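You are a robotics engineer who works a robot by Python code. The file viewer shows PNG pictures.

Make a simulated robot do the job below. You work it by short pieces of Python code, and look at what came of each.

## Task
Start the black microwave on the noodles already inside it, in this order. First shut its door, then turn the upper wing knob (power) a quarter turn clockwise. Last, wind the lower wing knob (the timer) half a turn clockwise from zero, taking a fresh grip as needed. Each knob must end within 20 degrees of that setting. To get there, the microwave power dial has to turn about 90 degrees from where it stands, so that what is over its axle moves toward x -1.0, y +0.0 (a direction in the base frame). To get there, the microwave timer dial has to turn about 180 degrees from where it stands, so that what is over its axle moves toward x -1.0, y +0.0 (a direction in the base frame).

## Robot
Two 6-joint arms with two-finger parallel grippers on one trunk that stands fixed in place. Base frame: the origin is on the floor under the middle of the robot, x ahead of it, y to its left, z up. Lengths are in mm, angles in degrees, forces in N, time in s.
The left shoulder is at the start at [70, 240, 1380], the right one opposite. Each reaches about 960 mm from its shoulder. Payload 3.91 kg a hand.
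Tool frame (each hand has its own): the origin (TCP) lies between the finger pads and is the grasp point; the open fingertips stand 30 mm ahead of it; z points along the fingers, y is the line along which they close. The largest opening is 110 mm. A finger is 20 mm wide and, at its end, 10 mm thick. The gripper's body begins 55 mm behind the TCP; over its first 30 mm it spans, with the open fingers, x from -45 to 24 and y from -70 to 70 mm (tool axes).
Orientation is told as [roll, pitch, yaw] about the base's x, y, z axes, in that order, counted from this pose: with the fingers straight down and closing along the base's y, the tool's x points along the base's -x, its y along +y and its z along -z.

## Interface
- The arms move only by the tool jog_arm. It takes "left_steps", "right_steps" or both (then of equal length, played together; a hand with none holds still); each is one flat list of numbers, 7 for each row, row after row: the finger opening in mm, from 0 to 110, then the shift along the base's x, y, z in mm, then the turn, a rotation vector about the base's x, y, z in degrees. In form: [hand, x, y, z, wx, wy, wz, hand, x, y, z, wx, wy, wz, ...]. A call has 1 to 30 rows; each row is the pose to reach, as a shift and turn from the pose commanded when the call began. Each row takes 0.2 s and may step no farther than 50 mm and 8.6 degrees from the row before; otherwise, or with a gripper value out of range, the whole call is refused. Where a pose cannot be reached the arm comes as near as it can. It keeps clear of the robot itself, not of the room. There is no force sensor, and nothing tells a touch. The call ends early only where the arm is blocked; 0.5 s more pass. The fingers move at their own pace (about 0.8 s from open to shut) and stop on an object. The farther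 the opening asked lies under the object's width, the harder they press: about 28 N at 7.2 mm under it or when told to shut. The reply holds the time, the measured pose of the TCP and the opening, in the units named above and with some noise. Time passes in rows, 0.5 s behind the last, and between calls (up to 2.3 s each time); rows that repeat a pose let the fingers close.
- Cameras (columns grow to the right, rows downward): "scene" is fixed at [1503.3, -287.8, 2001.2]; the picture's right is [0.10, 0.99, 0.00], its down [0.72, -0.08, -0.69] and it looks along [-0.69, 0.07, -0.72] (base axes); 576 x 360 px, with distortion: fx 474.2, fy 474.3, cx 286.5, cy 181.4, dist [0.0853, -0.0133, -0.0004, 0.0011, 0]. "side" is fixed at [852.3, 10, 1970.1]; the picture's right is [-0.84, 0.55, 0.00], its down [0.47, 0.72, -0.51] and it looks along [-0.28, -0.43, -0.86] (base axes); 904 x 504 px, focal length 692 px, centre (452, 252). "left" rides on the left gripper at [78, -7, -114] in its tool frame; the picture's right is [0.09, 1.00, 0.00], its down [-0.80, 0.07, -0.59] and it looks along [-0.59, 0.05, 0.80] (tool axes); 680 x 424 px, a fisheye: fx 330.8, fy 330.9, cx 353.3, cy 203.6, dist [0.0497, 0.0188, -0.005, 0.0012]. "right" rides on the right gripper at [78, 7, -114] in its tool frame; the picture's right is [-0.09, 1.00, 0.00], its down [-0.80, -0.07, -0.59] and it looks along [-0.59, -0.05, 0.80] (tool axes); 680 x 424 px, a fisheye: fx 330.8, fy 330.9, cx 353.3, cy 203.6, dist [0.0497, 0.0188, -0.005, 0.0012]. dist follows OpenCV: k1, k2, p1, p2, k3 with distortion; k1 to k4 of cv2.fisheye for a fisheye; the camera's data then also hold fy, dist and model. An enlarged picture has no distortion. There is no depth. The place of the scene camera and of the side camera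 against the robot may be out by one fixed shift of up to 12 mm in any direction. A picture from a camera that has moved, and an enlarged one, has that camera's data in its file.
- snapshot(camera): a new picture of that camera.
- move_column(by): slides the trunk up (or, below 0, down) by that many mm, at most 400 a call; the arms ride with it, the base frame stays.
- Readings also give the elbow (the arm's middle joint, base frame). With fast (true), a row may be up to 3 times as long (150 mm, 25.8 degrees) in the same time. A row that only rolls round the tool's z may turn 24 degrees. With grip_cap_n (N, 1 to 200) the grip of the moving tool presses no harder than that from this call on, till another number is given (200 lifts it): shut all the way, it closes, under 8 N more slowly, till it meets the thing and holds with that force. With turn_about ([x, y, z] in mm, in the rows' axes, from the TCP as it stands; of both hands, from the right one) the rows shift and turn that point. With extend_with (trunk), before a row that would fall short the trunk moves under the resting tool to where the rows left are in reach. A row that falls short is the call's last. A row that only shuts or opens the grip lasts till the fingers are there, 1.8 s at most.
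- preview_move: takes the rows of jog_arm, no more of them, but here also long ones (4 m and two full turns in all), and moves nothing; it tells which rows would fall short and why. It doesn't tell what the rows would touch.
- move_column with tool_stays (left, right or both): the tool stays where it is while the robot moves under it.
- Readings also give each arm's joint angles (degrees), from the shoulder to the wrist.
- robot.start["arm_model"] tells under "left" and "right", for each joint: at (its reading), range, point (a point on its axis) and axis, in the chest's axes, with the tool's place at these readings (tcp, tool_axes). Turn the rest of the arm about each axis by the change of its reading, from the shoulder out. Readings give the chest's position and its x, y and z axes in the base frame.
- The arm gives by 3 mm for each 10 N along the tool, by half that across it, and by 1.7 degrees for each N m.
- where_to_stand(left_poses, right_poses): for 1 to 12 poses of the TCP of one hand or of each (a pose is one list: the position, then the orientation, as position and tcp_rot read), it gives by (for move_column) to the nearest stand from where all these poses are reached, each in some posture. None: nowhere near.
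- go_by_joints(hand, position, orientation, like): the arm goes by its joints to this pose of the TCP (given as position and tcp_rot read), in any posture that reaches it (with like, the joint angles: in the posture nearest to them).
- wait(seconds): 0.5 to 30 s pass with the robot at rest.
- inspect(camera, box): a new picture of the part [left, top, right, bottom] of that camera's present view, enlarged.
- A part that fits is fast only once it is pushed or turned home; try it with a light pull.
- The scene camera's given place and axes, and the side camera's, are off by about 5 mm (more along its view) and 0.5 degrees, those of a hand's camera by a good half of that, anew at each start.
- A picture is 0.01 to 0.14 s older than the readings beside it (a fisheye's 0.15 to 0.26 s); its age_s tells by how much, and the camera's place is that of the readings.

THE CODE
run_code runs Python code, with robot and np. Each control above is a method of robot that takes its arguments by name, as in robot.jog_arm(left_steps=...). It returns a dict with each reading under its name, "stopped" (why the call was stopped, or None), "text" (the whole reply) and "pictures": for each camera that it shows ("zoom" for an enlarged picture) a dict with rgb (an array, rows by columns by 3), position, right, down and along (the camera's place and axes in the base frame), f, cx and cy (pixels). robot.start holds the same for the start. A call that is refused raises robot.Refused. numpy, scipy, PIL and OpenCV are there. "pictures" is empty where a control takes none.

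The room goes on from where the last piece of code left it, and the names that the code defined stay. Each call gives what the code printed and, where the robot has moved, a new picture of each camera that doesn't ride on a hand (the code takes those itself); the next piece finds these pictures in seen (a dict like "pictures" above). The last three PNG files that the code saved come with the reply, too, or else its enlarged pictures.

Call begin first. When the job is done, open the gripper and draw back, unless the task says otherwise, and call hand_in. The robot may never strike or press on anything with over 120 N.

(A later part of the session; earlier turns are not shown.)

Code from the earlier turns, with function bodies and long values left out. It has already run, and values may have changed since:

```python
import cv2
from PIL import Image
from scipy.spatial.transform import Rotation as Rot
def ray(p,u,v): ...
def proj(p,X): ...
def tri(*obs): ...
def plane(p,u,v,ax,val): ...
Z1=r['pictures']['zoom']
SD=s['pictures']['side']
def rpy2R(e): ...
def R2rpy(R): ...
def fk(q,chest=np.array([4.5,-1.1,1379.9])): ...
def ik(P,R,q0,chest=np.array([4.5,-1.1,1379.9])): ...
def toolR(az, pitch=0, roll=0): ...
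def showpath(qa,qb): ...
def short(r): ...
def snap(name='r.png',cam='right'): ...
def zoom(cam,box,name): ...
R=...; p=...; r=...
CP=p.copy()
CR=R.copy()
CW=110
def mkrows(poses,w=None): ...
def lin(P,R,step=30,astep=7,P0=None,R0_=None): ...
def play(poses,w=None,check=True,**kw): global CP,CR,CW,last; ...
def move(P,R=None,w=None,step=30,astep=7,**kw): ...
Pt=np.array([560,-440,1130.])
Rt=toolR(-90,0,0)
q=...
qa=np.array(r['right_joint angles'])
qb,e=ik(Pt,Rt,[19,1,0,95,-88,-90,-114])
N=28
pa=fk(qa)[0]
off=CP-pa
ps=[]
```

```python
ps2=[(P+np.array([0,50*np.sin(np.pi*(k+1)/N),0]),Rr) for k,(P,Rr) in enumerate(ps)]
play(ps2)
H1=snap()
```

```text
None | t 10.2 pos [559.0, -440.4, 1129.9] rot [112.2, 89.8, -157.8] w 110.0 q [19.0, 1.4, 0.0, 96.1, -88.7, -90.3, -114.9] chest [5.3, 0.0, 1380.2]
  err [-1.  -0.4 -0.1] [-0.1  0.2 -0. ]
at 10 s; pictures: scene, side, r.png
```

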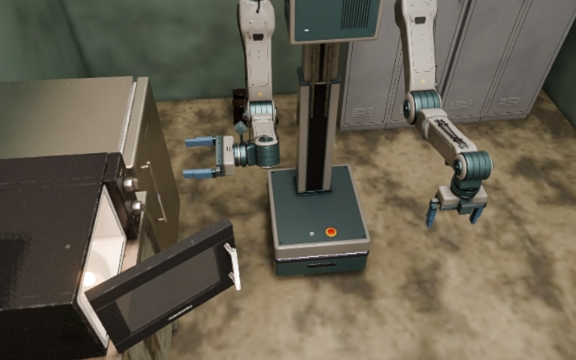

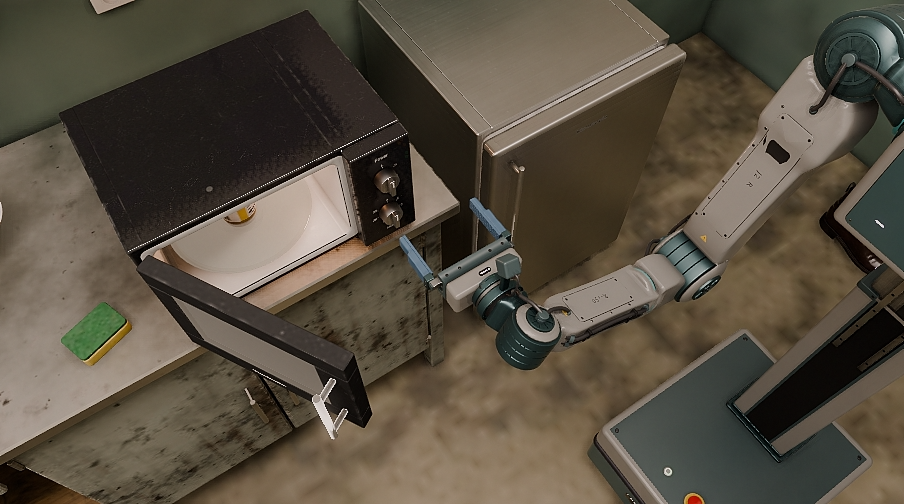

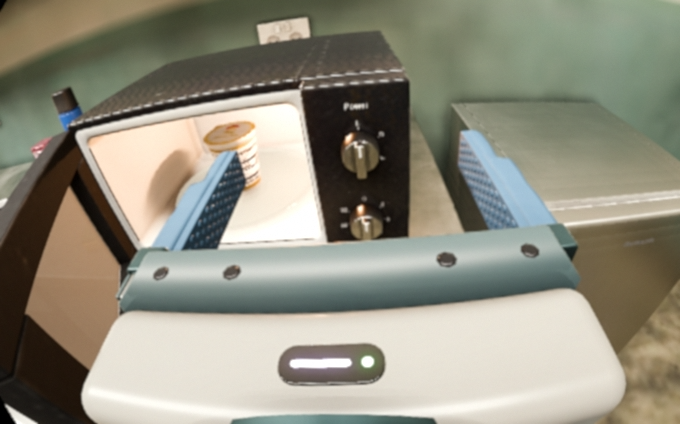

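```python
L=snap('l.png','left')
move([620,-500,1000]);robot.wait(seconds=.5)
HA=snap('a0.png');ZA=zoom('right',[300,30,560,260],'a.png')
move([510,-500,1000]);robot.wait(seconds=.5)
HB=snap('b0.png');ZB=zoom('right',[150,30,410,260],'b.png')
Image.fromarray(np.hstack([L['rgb'],HA['rgb']])).save('l.png')
```

```text
None | t 12.1 pos [618.9, -500.9, 999.4] rot [142.9, 89.9, -127.1] w 110.0 q [24.4, 7.1, 0.0, 66.1, -83.6, -87.3, -90.6] chest [5.3, -0.2, 1380.2]
  err [-1.1 -0.9 -0.6] [-0.1  0.1 -0. ]
None | t 14.0 pos [510.3, -500.6, 1000.7] rot [66.8, 89.9, 156.7] w 110.0 q [8.2, 9.2, 0.0, 88.3, -80.8, -89.8, -96.4] chest [4.8, -0.3, 1380.2]
  err [ 0.3 -0.6  0.7] [ 0.   0.1 -0.1]
at 14 s; pictures: scene, side, b0.png, b.png, l.png
```

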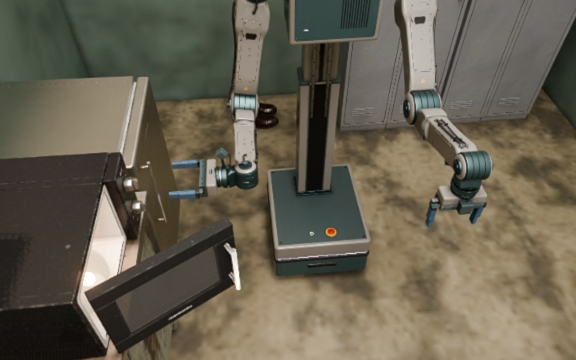

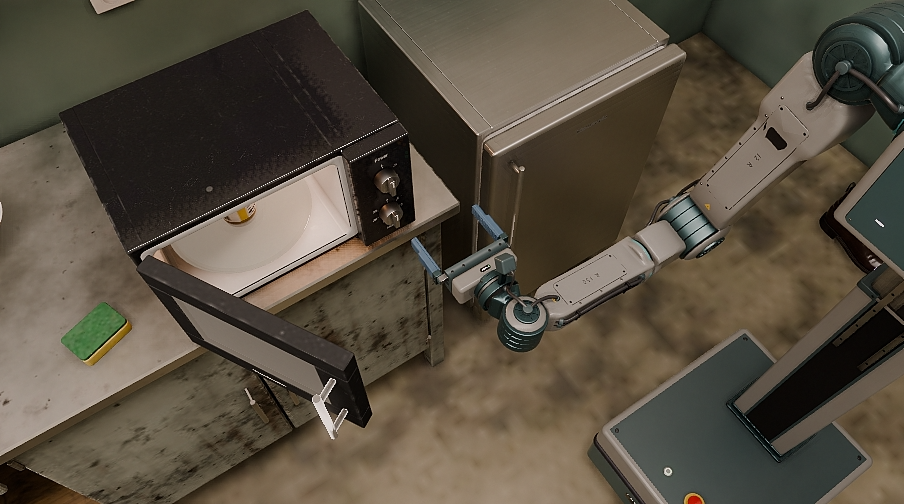

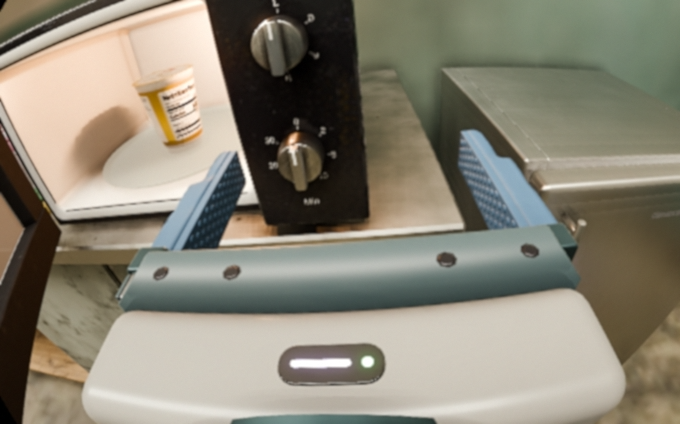

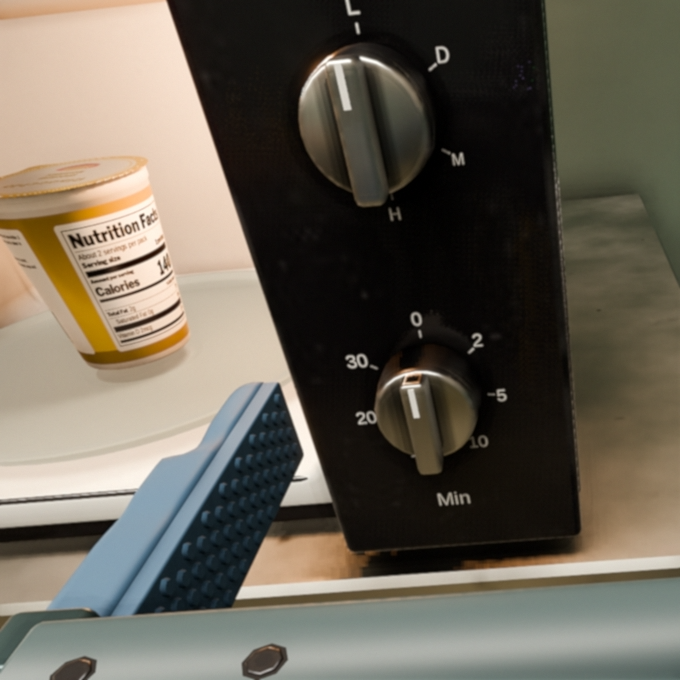

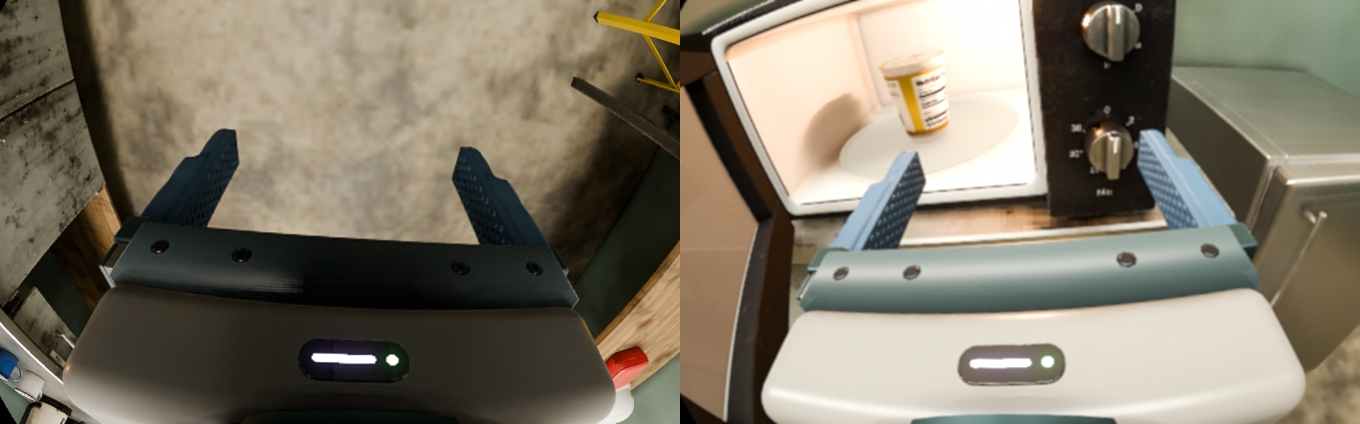

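View /workdir/runs/start0/a.png

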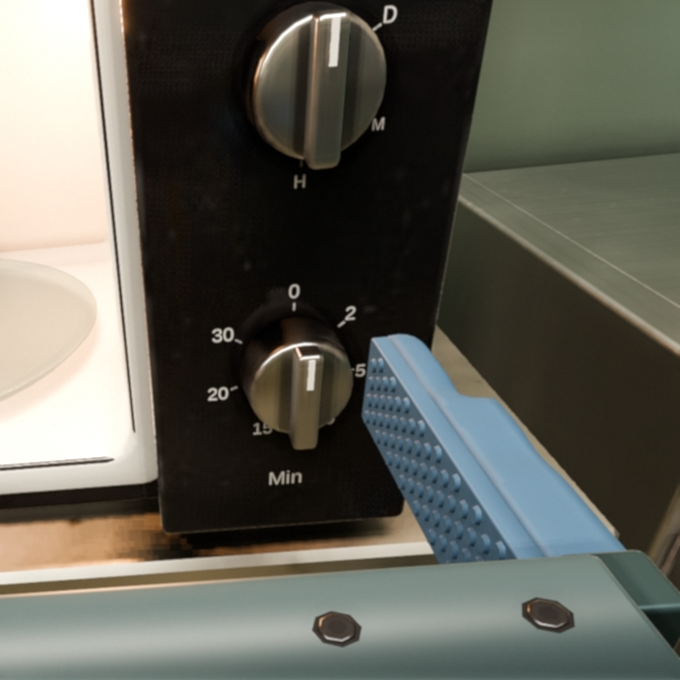

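```python
for n,a,b in [('up mark top',(336,19),(339,65)),('up mark bot',(333,66),(346,110)),('up wing bot',(323,168),(372,206)),('up disc',(320,84),(364,124)),
 ('low mark top',(312,360),(411,389)),('low mark bot',(310,390),(415,418)),('low wing bot',(304,449),(430,474)),('low disc',(300,390),(427,413)),
 ('0',(294,291),(416,319)),('2',(350,313),(477,340)),('30',(222,335),(356,362)),('Min',(285,478),(454,499)),('H',(299,182),(394,214)),('D',(390,14),(442,55)),('BL',(164,531),(351,551)),('BR',(401,514),(580,535))]:
    print(n,tri((ZA,*a),(ZB,*b)))
print('with side: 0',tri((ZA,294,291),(ZB,416,319),(Z1,442,283)),'H1',tri((H1,356,106),(Z1,424,152)))
print('side proj',proj(Z1,tri((ZA,294,291),(ZB,416,319))[0]),proj(Z1,tri((ZA,333,66),(ZB,346,110))[0]))
```

```text
up mark top (array([ 559.4, -612.8, 1062.8]), [0.2, 0.2])
up mark bot (array([ 559.8, -611.1, 1052.4]), [0.3, 0.3])
up wing bot (array([ 559.5, -615.6, 1026.1]), [0.3, 0.3])
up disc (array([ 559.4, -626.9, 1046.4]), [0.3, 0.3])
low mark top (array([ 559.2, -613.5,  965.7]), [0.3, 0.3])
low mark bot (array([ 559.5, -611.8,  955.2]), [0.3, 0.3])
low wing bot (array([ 559.4, -615.2,  928.8]), [0.3, 0.3])
low disc (array([ 559.1, -629.5,  946.5]), [0.2, 0.2])
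0 (array([ 559.7, -646.3,  977.9]), [0.3, 0.3])
2 (array([ 538.3, -646.8,  967.4]), [0.3, 0.3])
30 (array([ 586.2, -646.3,  962.8]), [0.5, 0.5])
Min (array([ 559.1, -647.6,  893.2]), [0.3, 0.3])
H (array([ 560. , -646. , 1015.7]), [0.2, 0.2])
D (array([ 535.7, -645.6, 1060.4]), [0.3, 0.3])
BL (array([ 613.7, -651.7,  864.6]), [0.6, 0.6])
BR (array([ 504.5, -650.1,  866.2]), [0.6, 0.6])
with side: 0 (array([ 560.7, -640.5,  979.3]), [1.0, 2.2, 2.5]) H1 (array([ 562. , -638.5, 1095.6]), [1.3, 1.3])
side proj [[440.45734238 272.58786552]] [[462.95418523 235.37460005]]
at 14 s; pictures: none, as the robot has not moved
```

```python
def mark(p,pts,name,col=(255,0,0)):
    im=p['rgb'].copy()
    for u,v in proj(p,pts): cv2.circle(im,(int(round(u)),int(round(v))),2,col,-1)
    Image.fromarray(im).save(name);return im
P=np.array(last['right_position']);Rm=rpy2R(last['right_tcp_rot'])
tips=[P+Rm@np.array([x,y,30]) for x in(-10,10) for y in(-55,55)]
kn=[[559.5,-611.5,1052.4],[559.4,-612,955.2],[559.7,-646.3,977.9],[613.7,-651.7,864.6],[504.5,-650,866]]
ZS=zoom('side',[355,160,515,290],'zs.png');mark(ZS,tips+kn,'zs.png')
ZC=zoom('scene',[110,145,210,225],'zc.png');mark(ZC,tips+kn,'zc.png')
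ZH=zoom('right',[200,60,500,260],'zh.png');mark(ZH,tips,'zh.png')
print(proj(ZS,tips),proj(ZC,tips),proj(ZH,tips))
```

```text
[[386.38437278 313.77825874]
 [598.50252447 197.78429874]
 [384.31832496 288.82878705]
 [599.60779963 171.78920442]] [[318.60161742 231.75842961]
 [329.86597265 110.55531971]
 [312.84366741 210.60175881]
 [324.5295846   89.28975864]] [[135.75974465 402.50877107]
 [572.68923094 369.77219337]
 [112.5496381  332.00638714]
 [582.44630073 294.1103264 ]]
at 14 s; pictures: zs.png, zc.png, zh.png
```

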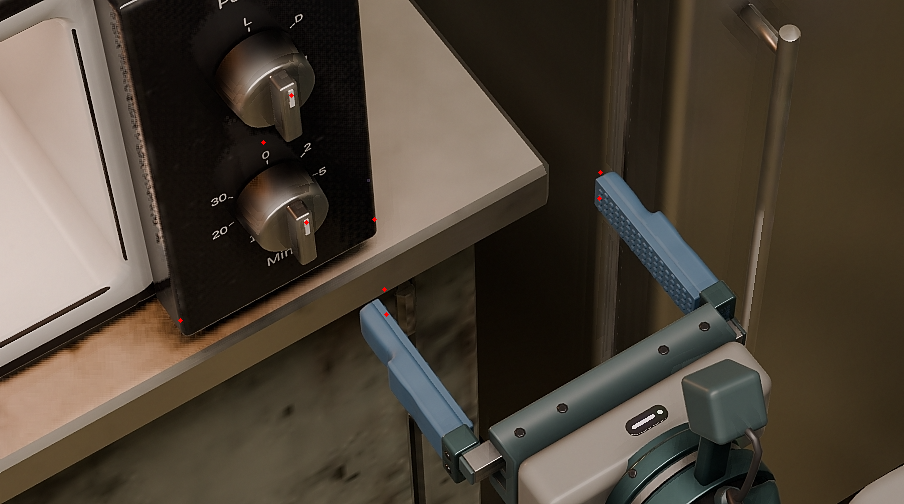

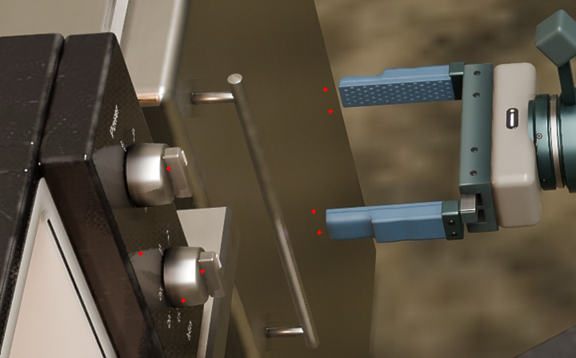

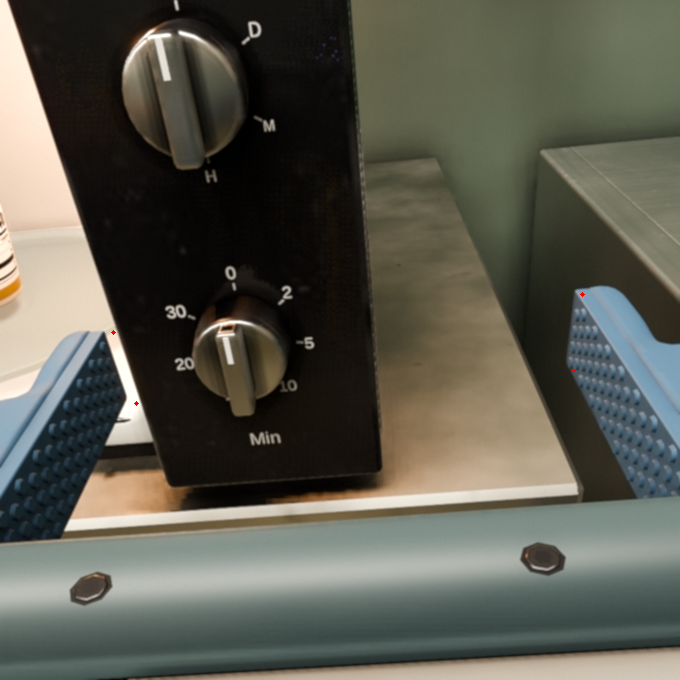

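```python
move([600,-260,1280],toolR(-80,0),w=110,step=45)
r=robot.move_column(by=-160);short(r)
CP=CP+np.array([0,0,-160.])
print(np.array(r['right_position'])-CP, r['left_position'])
move([700,-220,1130],toolR(-75,10));robot.wait(seconds=.5)
D1=snap('d1.png')
move([790,-230,1130],toolR(-75,10));robot.wait(seconds=.5)
D2=snap('d2.png')
```

```text
PREVIEW right hand would fall short: row 6, 7, 8, 9 (row 6: the arm would meet the robot's body; short by 21.0 mm and 1.0 degrees; the last pose is in reach with the trunk moved by -350.0 mm; with extend_with the robot looks for a place from which the rows are in reach)
None | t 17.0 pos [509.7, -501.3, 840.9] rot [91.3, 90.0, -178.9] w 110.0 q [8.2, 9.2, 0.0, 88.3, -80.8, -89.9, -96.4] chest [3.6, -0.9, 1219.7]
[-0.3 -1.3  0.9] [724.5, 240.1, 842.3]
PREVIEW right hand would fall short: row 10, 11, 12, 13, 14, 15 (row 10: the arm would meet the robot's body; short by 9.0 mm and 0.0 degrees; the last pose is in reach with the trunk moved by -150.0 mm; with extend_with the robot looks for a place from which the rows are in reach)
None | t 21.6 pos [788.7, -230.6, 1132.6] rot [0.7, 80.0, 105.4] w 110.0 q [57.9, -17.8, 0.0, 56.8, -89.7, -90.6, -115.8] chest [4.0, 0.6, 1218.5]
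  err [-1.3 -0.6  2.6] [-0.   0.1 -0.3]
at 22 s; pictures: scene, side, d1.png, d2.png
```

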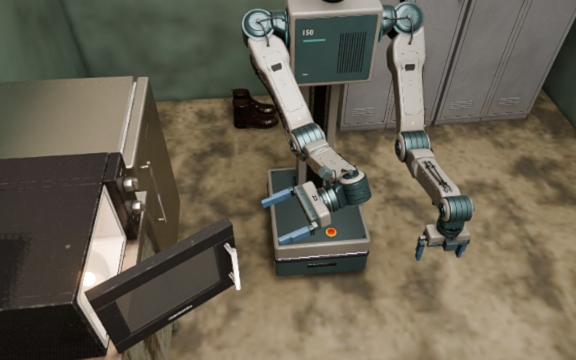

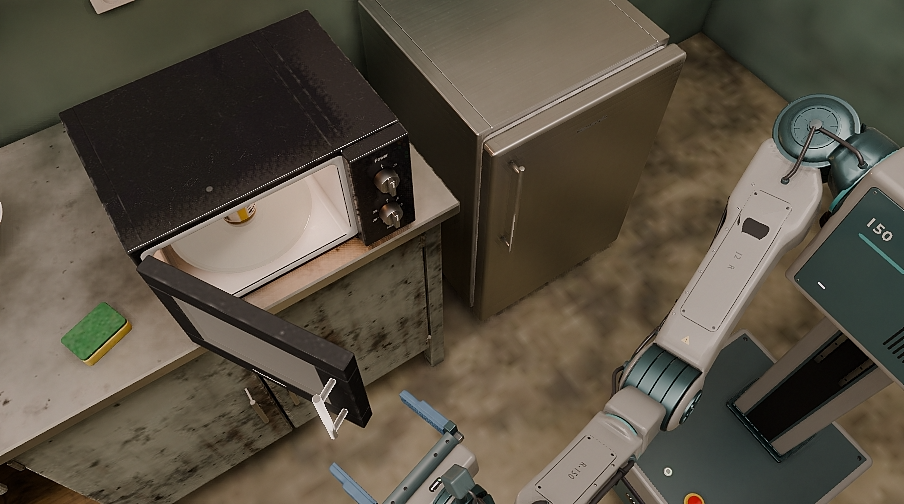

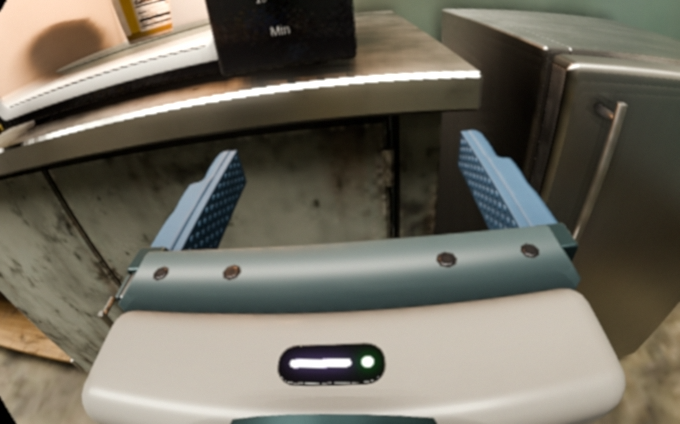

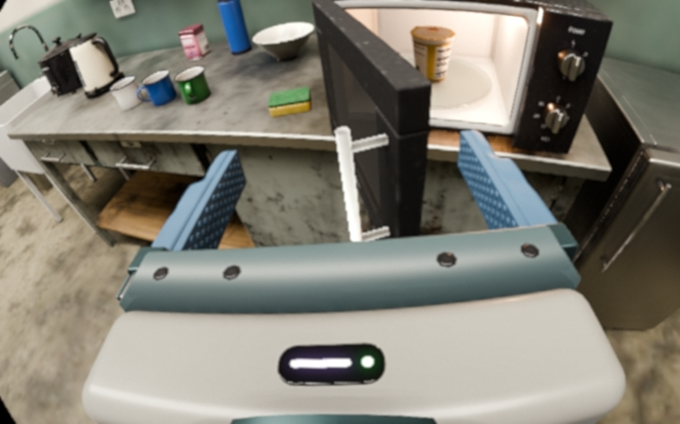

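```python
_play=play
def play(poses,w=None,check=True,**kw):
    r=_play(poses,w,check,**kw)
    if r is None or r['stopped']: raise RuntimeError('move not completed')
    return r
DZ=zoom('right',[290,0,470,180],'dz.png')
move([830,-260,1130],toolR(-75,10));robot.wait(seconds=.5)
DZ2=zoom('right',[330,0,550,220],'dz2.png')
```

```text
None | t 24.0 pos [830.1, -261.0, 1129.6] rot [0.7, 80.1, 105.6] w 110.0 q [64.2, -13.6, 0.0, 44.8, -85.4, -88.9, -110.0] chest [4.3, 0.5, 1218.5]
  err [ 0.1 -1.  -0.4] [-0.1  0.1 -0.1]
at 25 s; pictures: scene, side, dz.png, dz2.png
```

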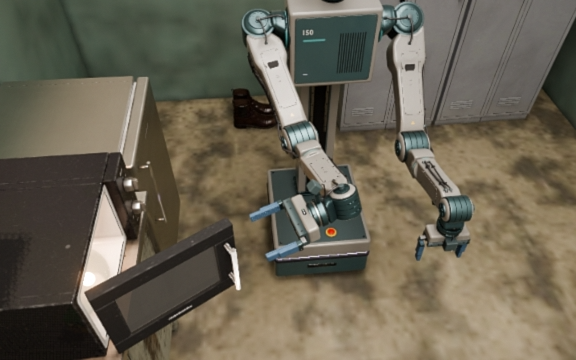

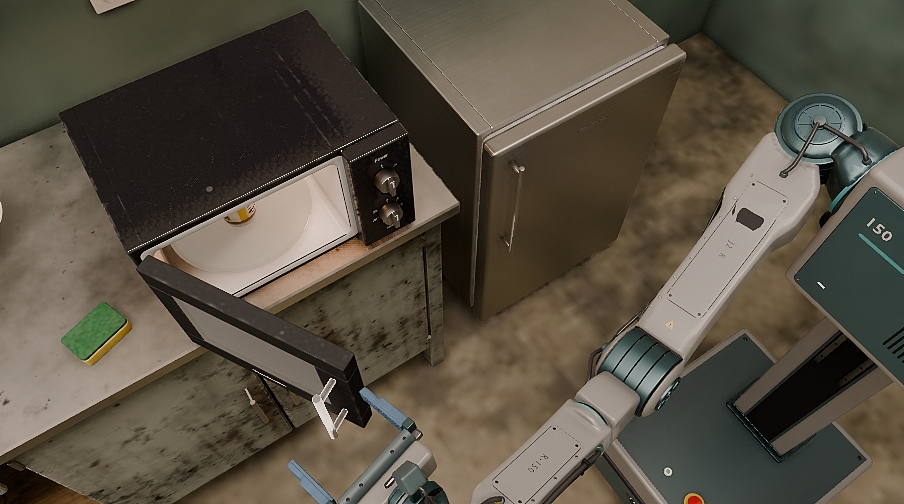

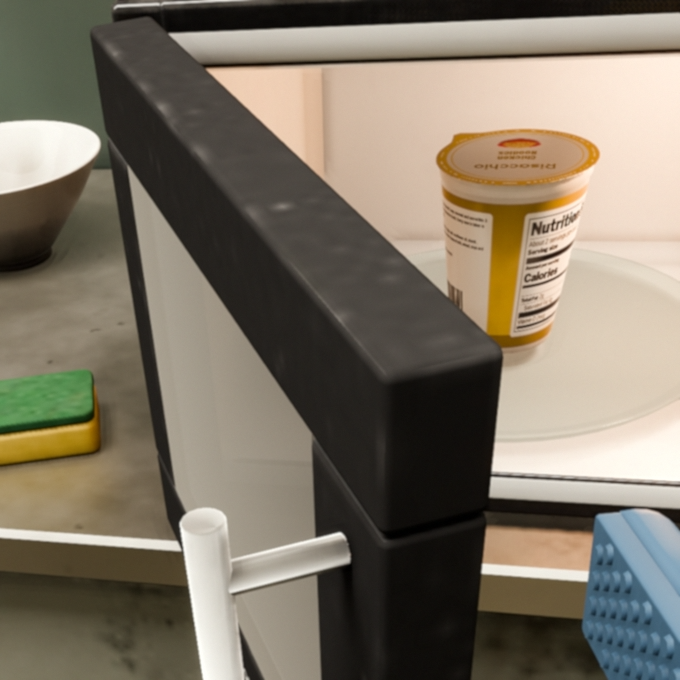

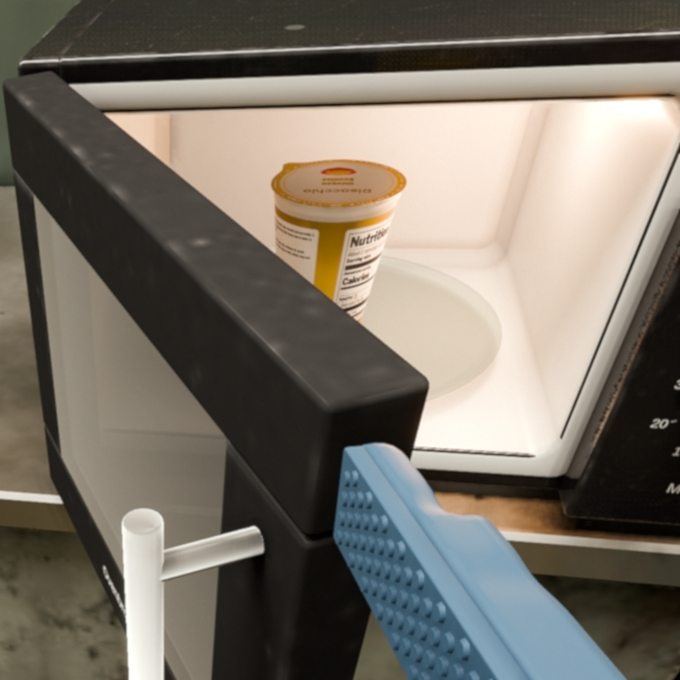

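```python
for n,a,b in [('tip outer top',(386,380),(331,411)),('tip inner top',(502,351),(428,382)),('band bottom outer',(388,535),(309,541)),('handle top',(203,520),(142,521)),('hinge outer top',(92,30),(4,82)),('standoff root',(346,549),(260,540))]:
    print(n,tri((DZ,*a),(DZ2,*b)))
```

```text
tip outer top (array([ 788.6, -342.8, 1120.6]), [0.1, 0.1])
tip inner top (array([ 766.5, -361.5, 1118.5]), [0.1, 0.1])
band bottom outer (array([ 788.2, -346. , 1079.7]), [0.6, 0.6])
handle top (array([ 834.2, -348.2, 1079.1]), [0.2, 0.2])
hinge outer top (array([ 956.3, -632.4, 1121.6]), [0.3, 0.3])
standoff root (array([ 801.6, -366. , 1061. ]), [0.0, 0.0])
at 25 s; pictures: none, as the robot has not moved
```

```python
SDc=dict(SD);SDc['position']=SD['position']+2.4*SD['right']-3.9*SD['down']
print(tri((DZ,386,380),(DZ2,331,411),(SDc,340,373)),tri((DZ,203,520),(DZ2,142,521),(SDc,317,399)),tri((DZ,92,30),(DZ2,4,82),(SDc,137,269)))
H=np.array([953,-643.])
def doorpose(th,gap=0,r_=290,z=1091):
    az=np.interp(th,[0,30,60],[-90,-92,-82]);Rr=toolR(az,20)
    t=np.radians(th);u=np.array([-np.cos(t),np.sin(t)]);n=np.array([np.sin(t),np.cos(t)])
    d=10*abs(Rr[:2,1]@n)+10*abs(Rr[:2,0]@n)+gap
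    T=np.r_[H+r_*u+d*n,z]
    return T-30*Rr[:,2],Rr
q=last['right_joint angles']
for th in (60,50,40,30,20,10,0):
    P,Rr=doorpose(th);q,e=ik(P,Rr,q,np.array([4.3,.5,1218.5]));print(th,P.round(),q,e)
P,Rr=doorpose(60,15)
play([(CP,CR)]*3,w=0)
move(P+np.array([0,70,30]),Rr,step=20)
move(P+np.array([0,0,15]),Rr,step=15)
robot.wait(seconds=.5)
snap();zoom('side',[280,320,440,460],'zs.png');zoom('scene',[180,190,320,300],'zc.png')
```

```text
(array([ 789.2, -346.3, 1118.6]), [0.3, 0.8, 0.8]) (array([ 832.4, -345.4, 1081.6]), [0.7, 1.3, 2.0]) (array([ 957.6, -638.8, 1120.4]), [1.1, 1.1, 2.0])
60 [ 813. -359. 1101.] [  63.6   -4.8    0.    47.1  -71.9  -93.  -111.1] 0.0
50 [ 772. -386. 1101.] [  57.8   -2.7    0.    59.1  -72.3  -96.4 -116.6] 0.0
40 [ 736. -421. 1101.] [  54.     0.5    0.    67.3  -71.6  -99.  -120.3] 0.0
30 [ 707. -463. 1101.] [  51.5    5.     0.    72.2  -69.5 -101.2 -122.2] 0.0
20 [ 683. -510. 1101.] [  48.5   10.6    0.    77.5  -64.1 -100.6 -125. ] 0.0
10 [ 669. -560. 1101.] [  46.9   16.8    0.    79.2  -57.7  -99.4 -125.7] 0.0
0 [ 663. -611. 1101.] [  46.6   22.6    0.    77.5  -51.4  -96.8 -124.9] 0.0
None | t 26.1 pos [830.4, -260.7, 1130.0] rot [1.8, 80.0, 106.6] w 0.3 q [64.4, -13.6, 0.0, 44.6, -85.4, -89.0, -110.1] chest [4.2, 0.6, 1218.5]
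  err [ 0.4 -0.7  0. ] [-0.1  0.3 -0.2]
None | t 27.1 pos [825.6, -281.9, 1132.3] rot [0.7, 70.1, 98.7] w 0.3 q [69.9, -11.1, 0.0, 39.3, -75.5, -97.4, -108.1] chest [4.3, 0.5, 1218.4]
  err [-0.6 -0.7  1. ] [-0.1  0.2  0. ]
None | t 28.8 pos [826.2, -351.4, 1116.7] rot [0.9, 70.0, 99.0] w 0.3 q [66.9, -5.4, 0.0, 43.6, -72.2, -93.5, -110.6] chest [4.3, 0.4, 1218.5]
  err [-0.  -0.2  0.4] [-0.   0.3  0.2]
at 29 s; pictures: scene, side, r.png, zs.png, zc.png
```

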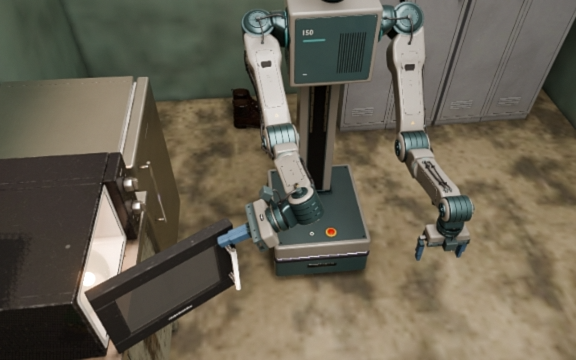

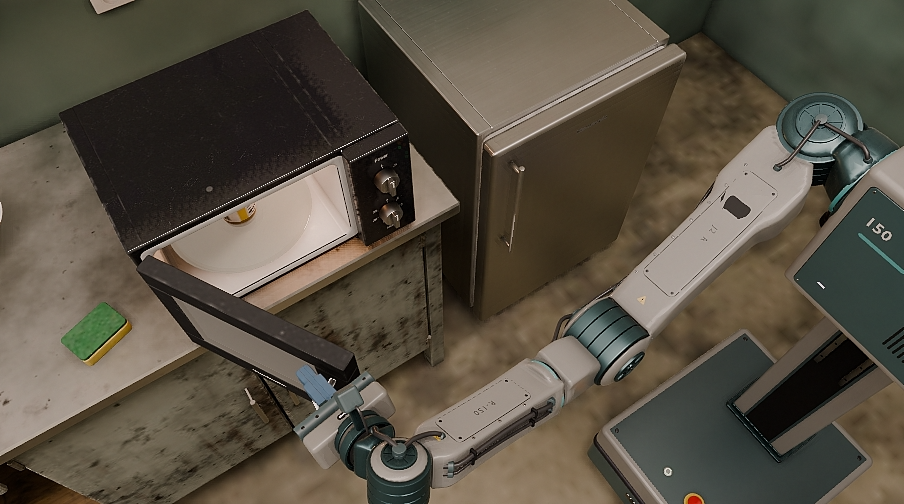

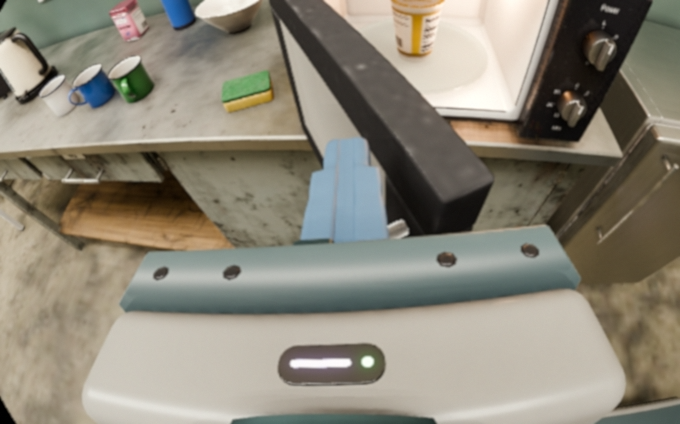

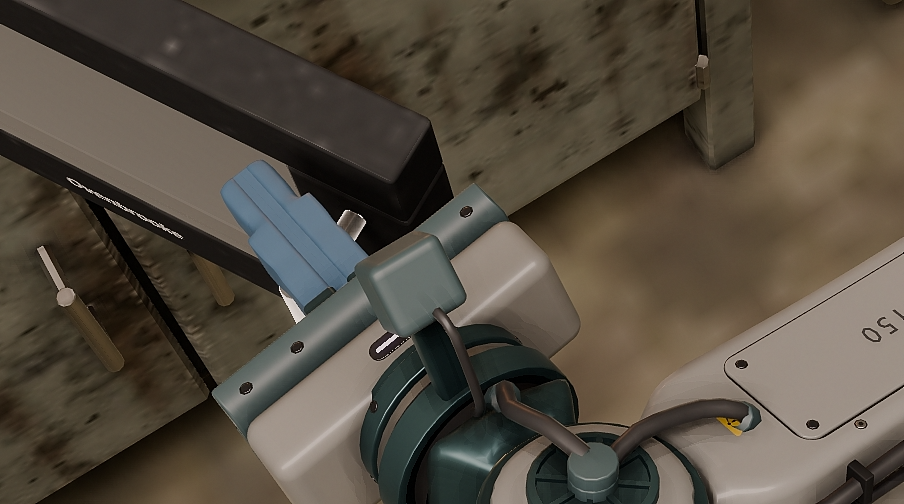

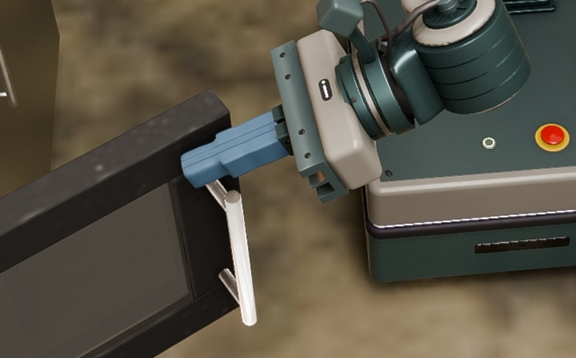

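```python
H=np.array([955,-641.])
ps=lin(*doorpose(60,0,z=1098),step=5)+[doorpose(th,z=1098) for th in np.arange(58.5,11.9,-1.5)]
play(ps)
snap();zoom('side',[110,90,450,380],'zs.png')
```

```text
None | t 38.2 pos [673.0, -547.9, 1108.4] rot [-0.1, 70.0, 89.1] w 0.3 q [47.8, 15.2, 0.0, 80.2, -59.7, -100.3, -126.9] chest [4.0, -1.4, 1220.0]
  err [ 0.2 -0.6  0.1] [-0. -0. -0.]
at 38 s; pictures: scene, side, r.png, zs.png
```

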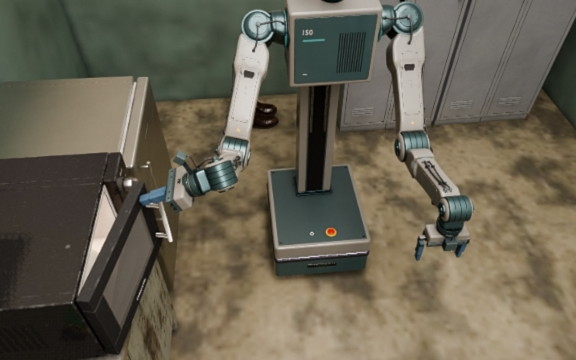

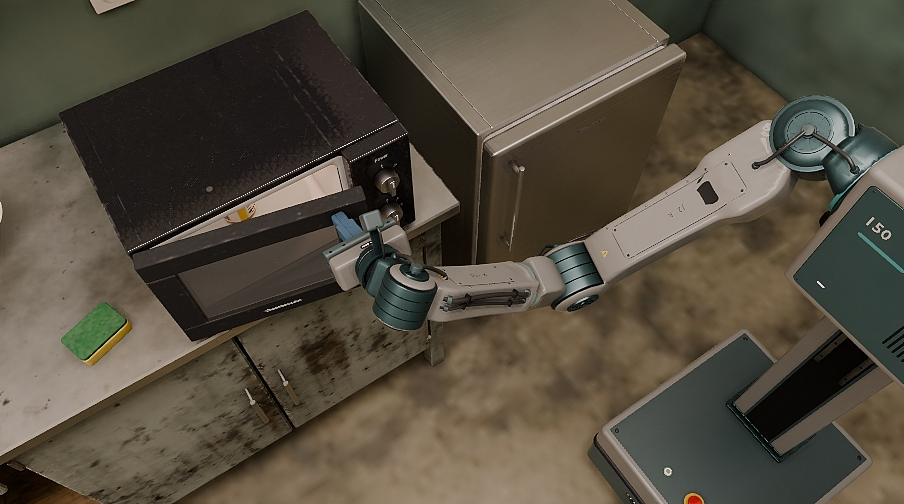

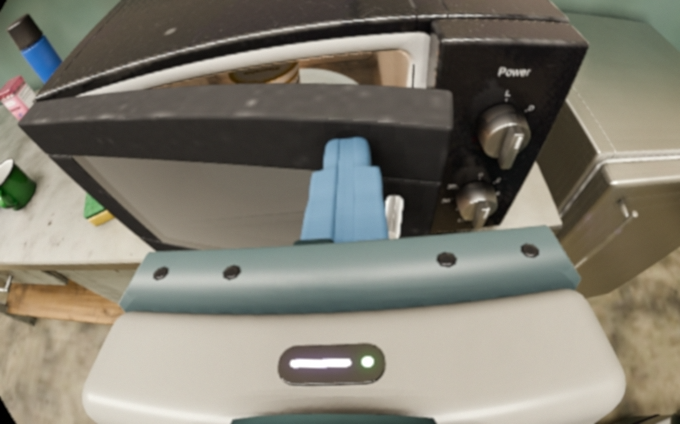

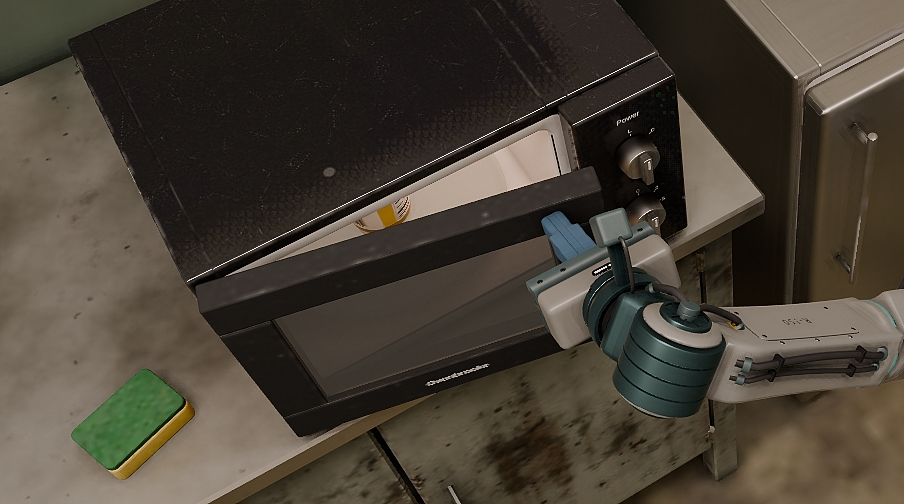

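```python
play([doorpose(th,z=1098) for th in np.arange(11.5,0.9,-.5)])
snap();zoom('side',[290,110,430,250],'zs.png');zoom('scene',[60,140,200,280],'zc.png')
```

```text
None | t 43.1 pos [664.7, -604.8, 1109.9] rot [0.4, 70.0, 90.3] w 0.3 q [47.3, 21.8, 0.0, 79.0, -52.5, -98.0, -126.4] chest [4.1, -1.5, 1220.0]
  err [-0.4 -0.6  1.6] [-0.   0.1 -0. ]
at 43 s; pictures: scene, side, r.png, zs.png, zc.png
```

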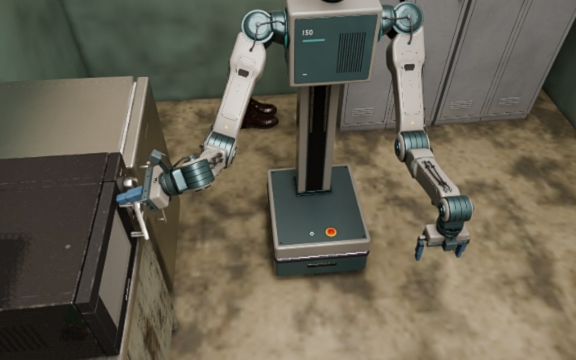

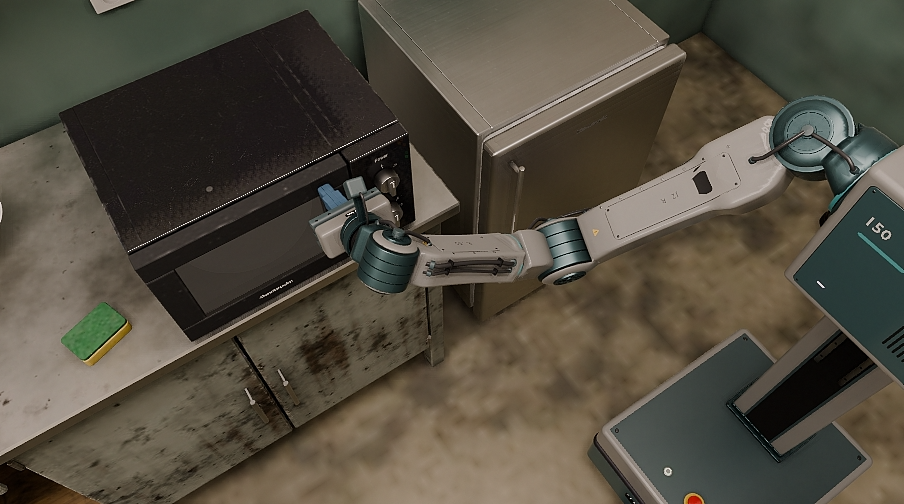

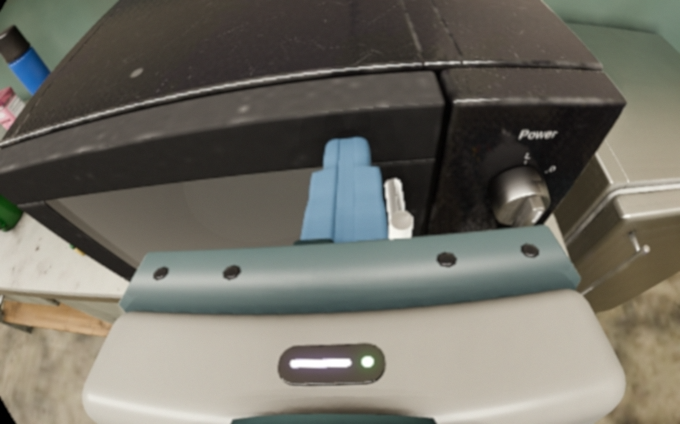

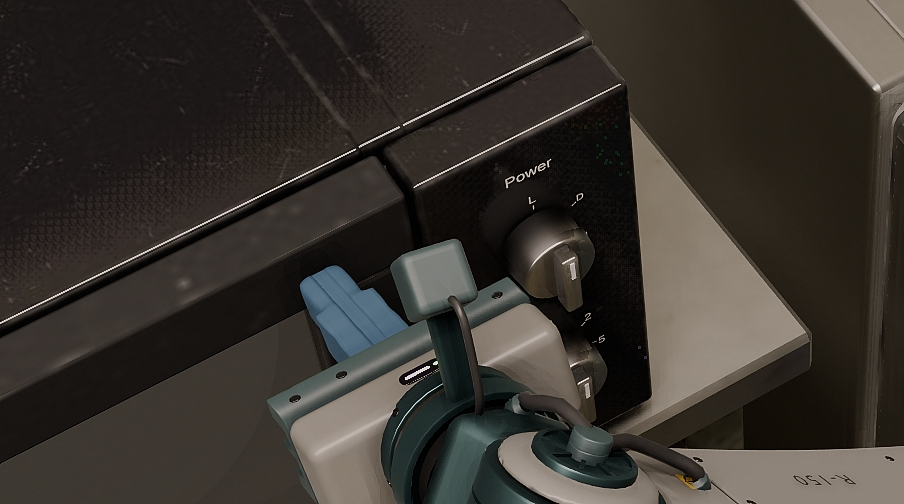

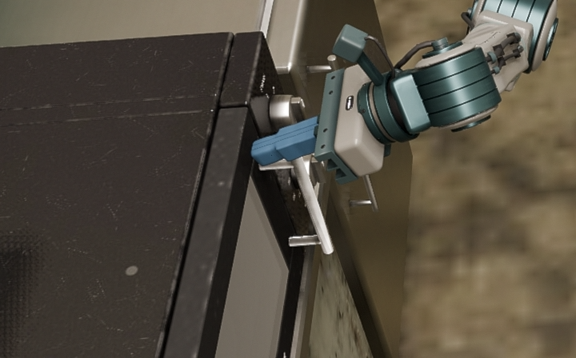

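```python
for i in range(5):
    r=move(CP+np.array([0,-2,0]),step=1)
    if r['right_position'][1]-CP[1]>2.5: break
snap();zoom('side',[290,110,430,250],'zs.png');zoom('scene',[60,140,200,280],'zc.png')
```

```text
None | t 43.9 pos [666.1, -607.0, 1107.9] rot [0.4, 69.8, 90.4] w 0.3 q [47.3, 22.1, 0.0, 78.8, -52.1, -97.7, -126.3] chest [4.1, -1.5, 1220.0]
  err [ 1.  -0.8 -0.4] [0.2 0.1 0.1]
None | t 44.6 pos [664.5, -609.6, 1109.4] rot [0.4, 69.8, 90.4] w 0.3 q [47.2, 22.3, 0.0, 78.9, -51.9, -97.7, -126.3] chest [4.0, -1.5, 1220.0]
  err [-0.6 -1.4  1.1] [0.2 0.1 0.1]
None | t 45.3 pos [664.3, -610.4, 1108.0] rot [0.4, 69.8, 90.4] w 0.3 q [47.3, 22.5, 0.0, 78.7, -51.7, -97.6, -126.2] chest [4.1, -1.5, 1220.0]
  err [-0.8 -0.2 -0.3] [0.2 0.1 0.1]
None | t 46.0 pos [664.6, -612.3, 1107.7] rot [0.4, 69.8, 90.4] w 0.3 q [47.3, 22.6, 0.0, 78.5, -51.5, -97.5, -126.1] chest [4.1, -1.4, 1220.0]
  err [-0.5 -0.1 -0.6] [0.2 0.1 0.1]
None | t 46.4 pos [664.6, -612.3, 1107.7] rot [0.3, 69.9, 90.5] w 0.3 q [47.4, 22.7, 0.0, 78.4, -51.4, -97.5, -126.1] chest [3.9, -0.7, 1219.9]
  err [-0.5  1.9 -0.6] [0.1 0.1 0.3]
at 46 s; pictures: scene, side, r.png, zs.png, zc.png
```

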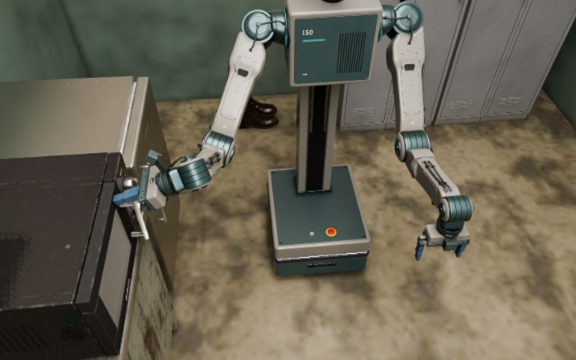

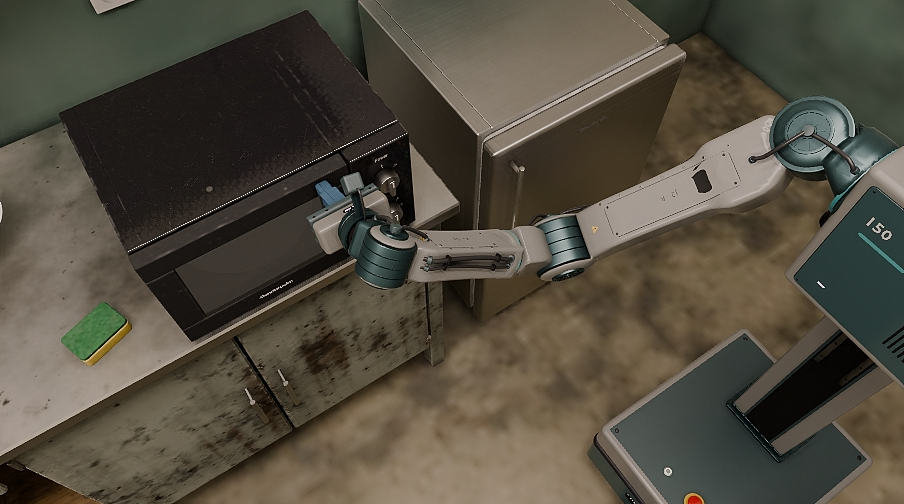

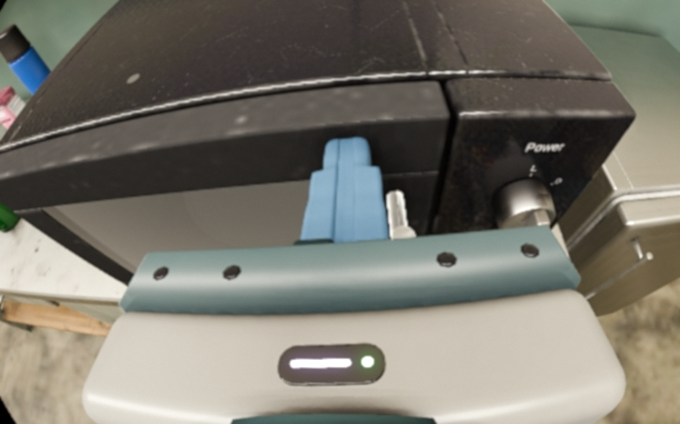

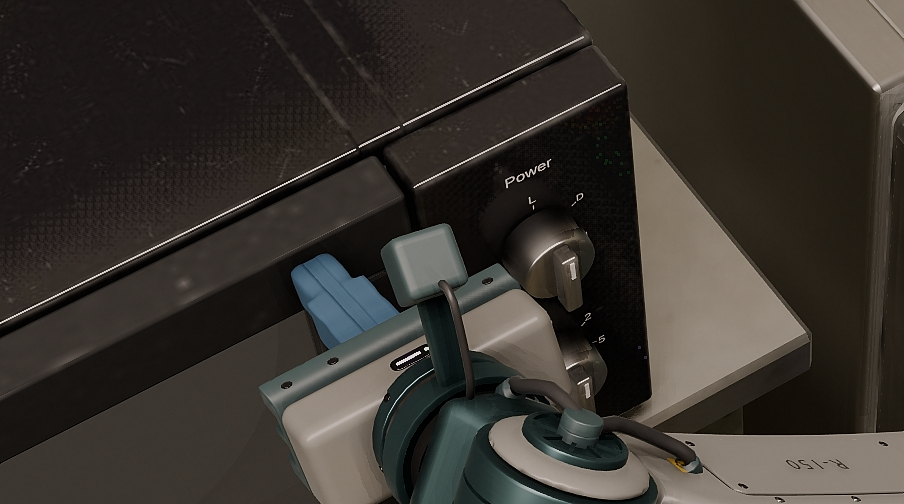

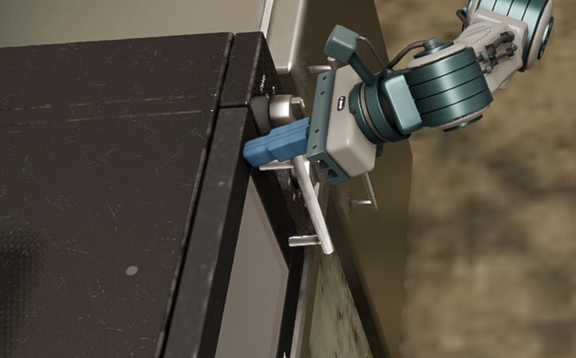

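```python
move(CP+np.array([0,70,10]),step=15)
move([600,-520,1080],toolR(-90,0),step=25)
r=robot.move_column(by=100,tool_stays='right');short(r)
move([558,-540,1046],toolR(-90,0),w=44,step=20)
robot.wait(seconds=.7)
K1=zoom('right',[260,20,440,200],'k1.png');snap();zoom('side',[110,90,450,380],'zs.png')
```

```text
None | t 47.9 pos [664.3, -544.4, 1118.2] rot [0.3, 69.9, 90.4] w 0.3 q [47.3, 15.5, 0.0, 83.1, -59.2, -101.1, -129.3] chest [4.2, -0.8, 1220.0]
  err [-0.8 -0.2 -0.1] [0.1 0.1 0.2]
None | t 49.3 pos [599.8, -521.4, 1080.5] rot [-20.0, 89.8, 70.2] w 0.3 q [31.1, 13.1, 0.0, 94.9, -76.9, -91.3, -125.7] chest [4.3, -0.1, 1219.7]
  err [-0.2 -1.4  0.5] [ 0.2 -0.1  0.2]
None | t 51.4 pos [601.3, -520.4, 1078.6] rot [0.5, 89.9, 90.4] w 0.3 q [25.0, 11.6, 0.0, 87.6, -78.3, -89.7, -112.4] chest [4.3, -0.6, 1316.4]
None | t 52.5 pos [558.3, -538.8, 1046.2] rot [11.0, 89.6, 101.0] w 43.9 q [17.7, 15.2, 0.0, 92.1, -74.6, -90.7, -109.6] chest [3.9, -0.8, 1316.5]
  err [0.3 1.2 0.2] [0.4 0.1 0. ]
at 53 s; pictures: scene, side, k1.png, r.png, zs.png
```

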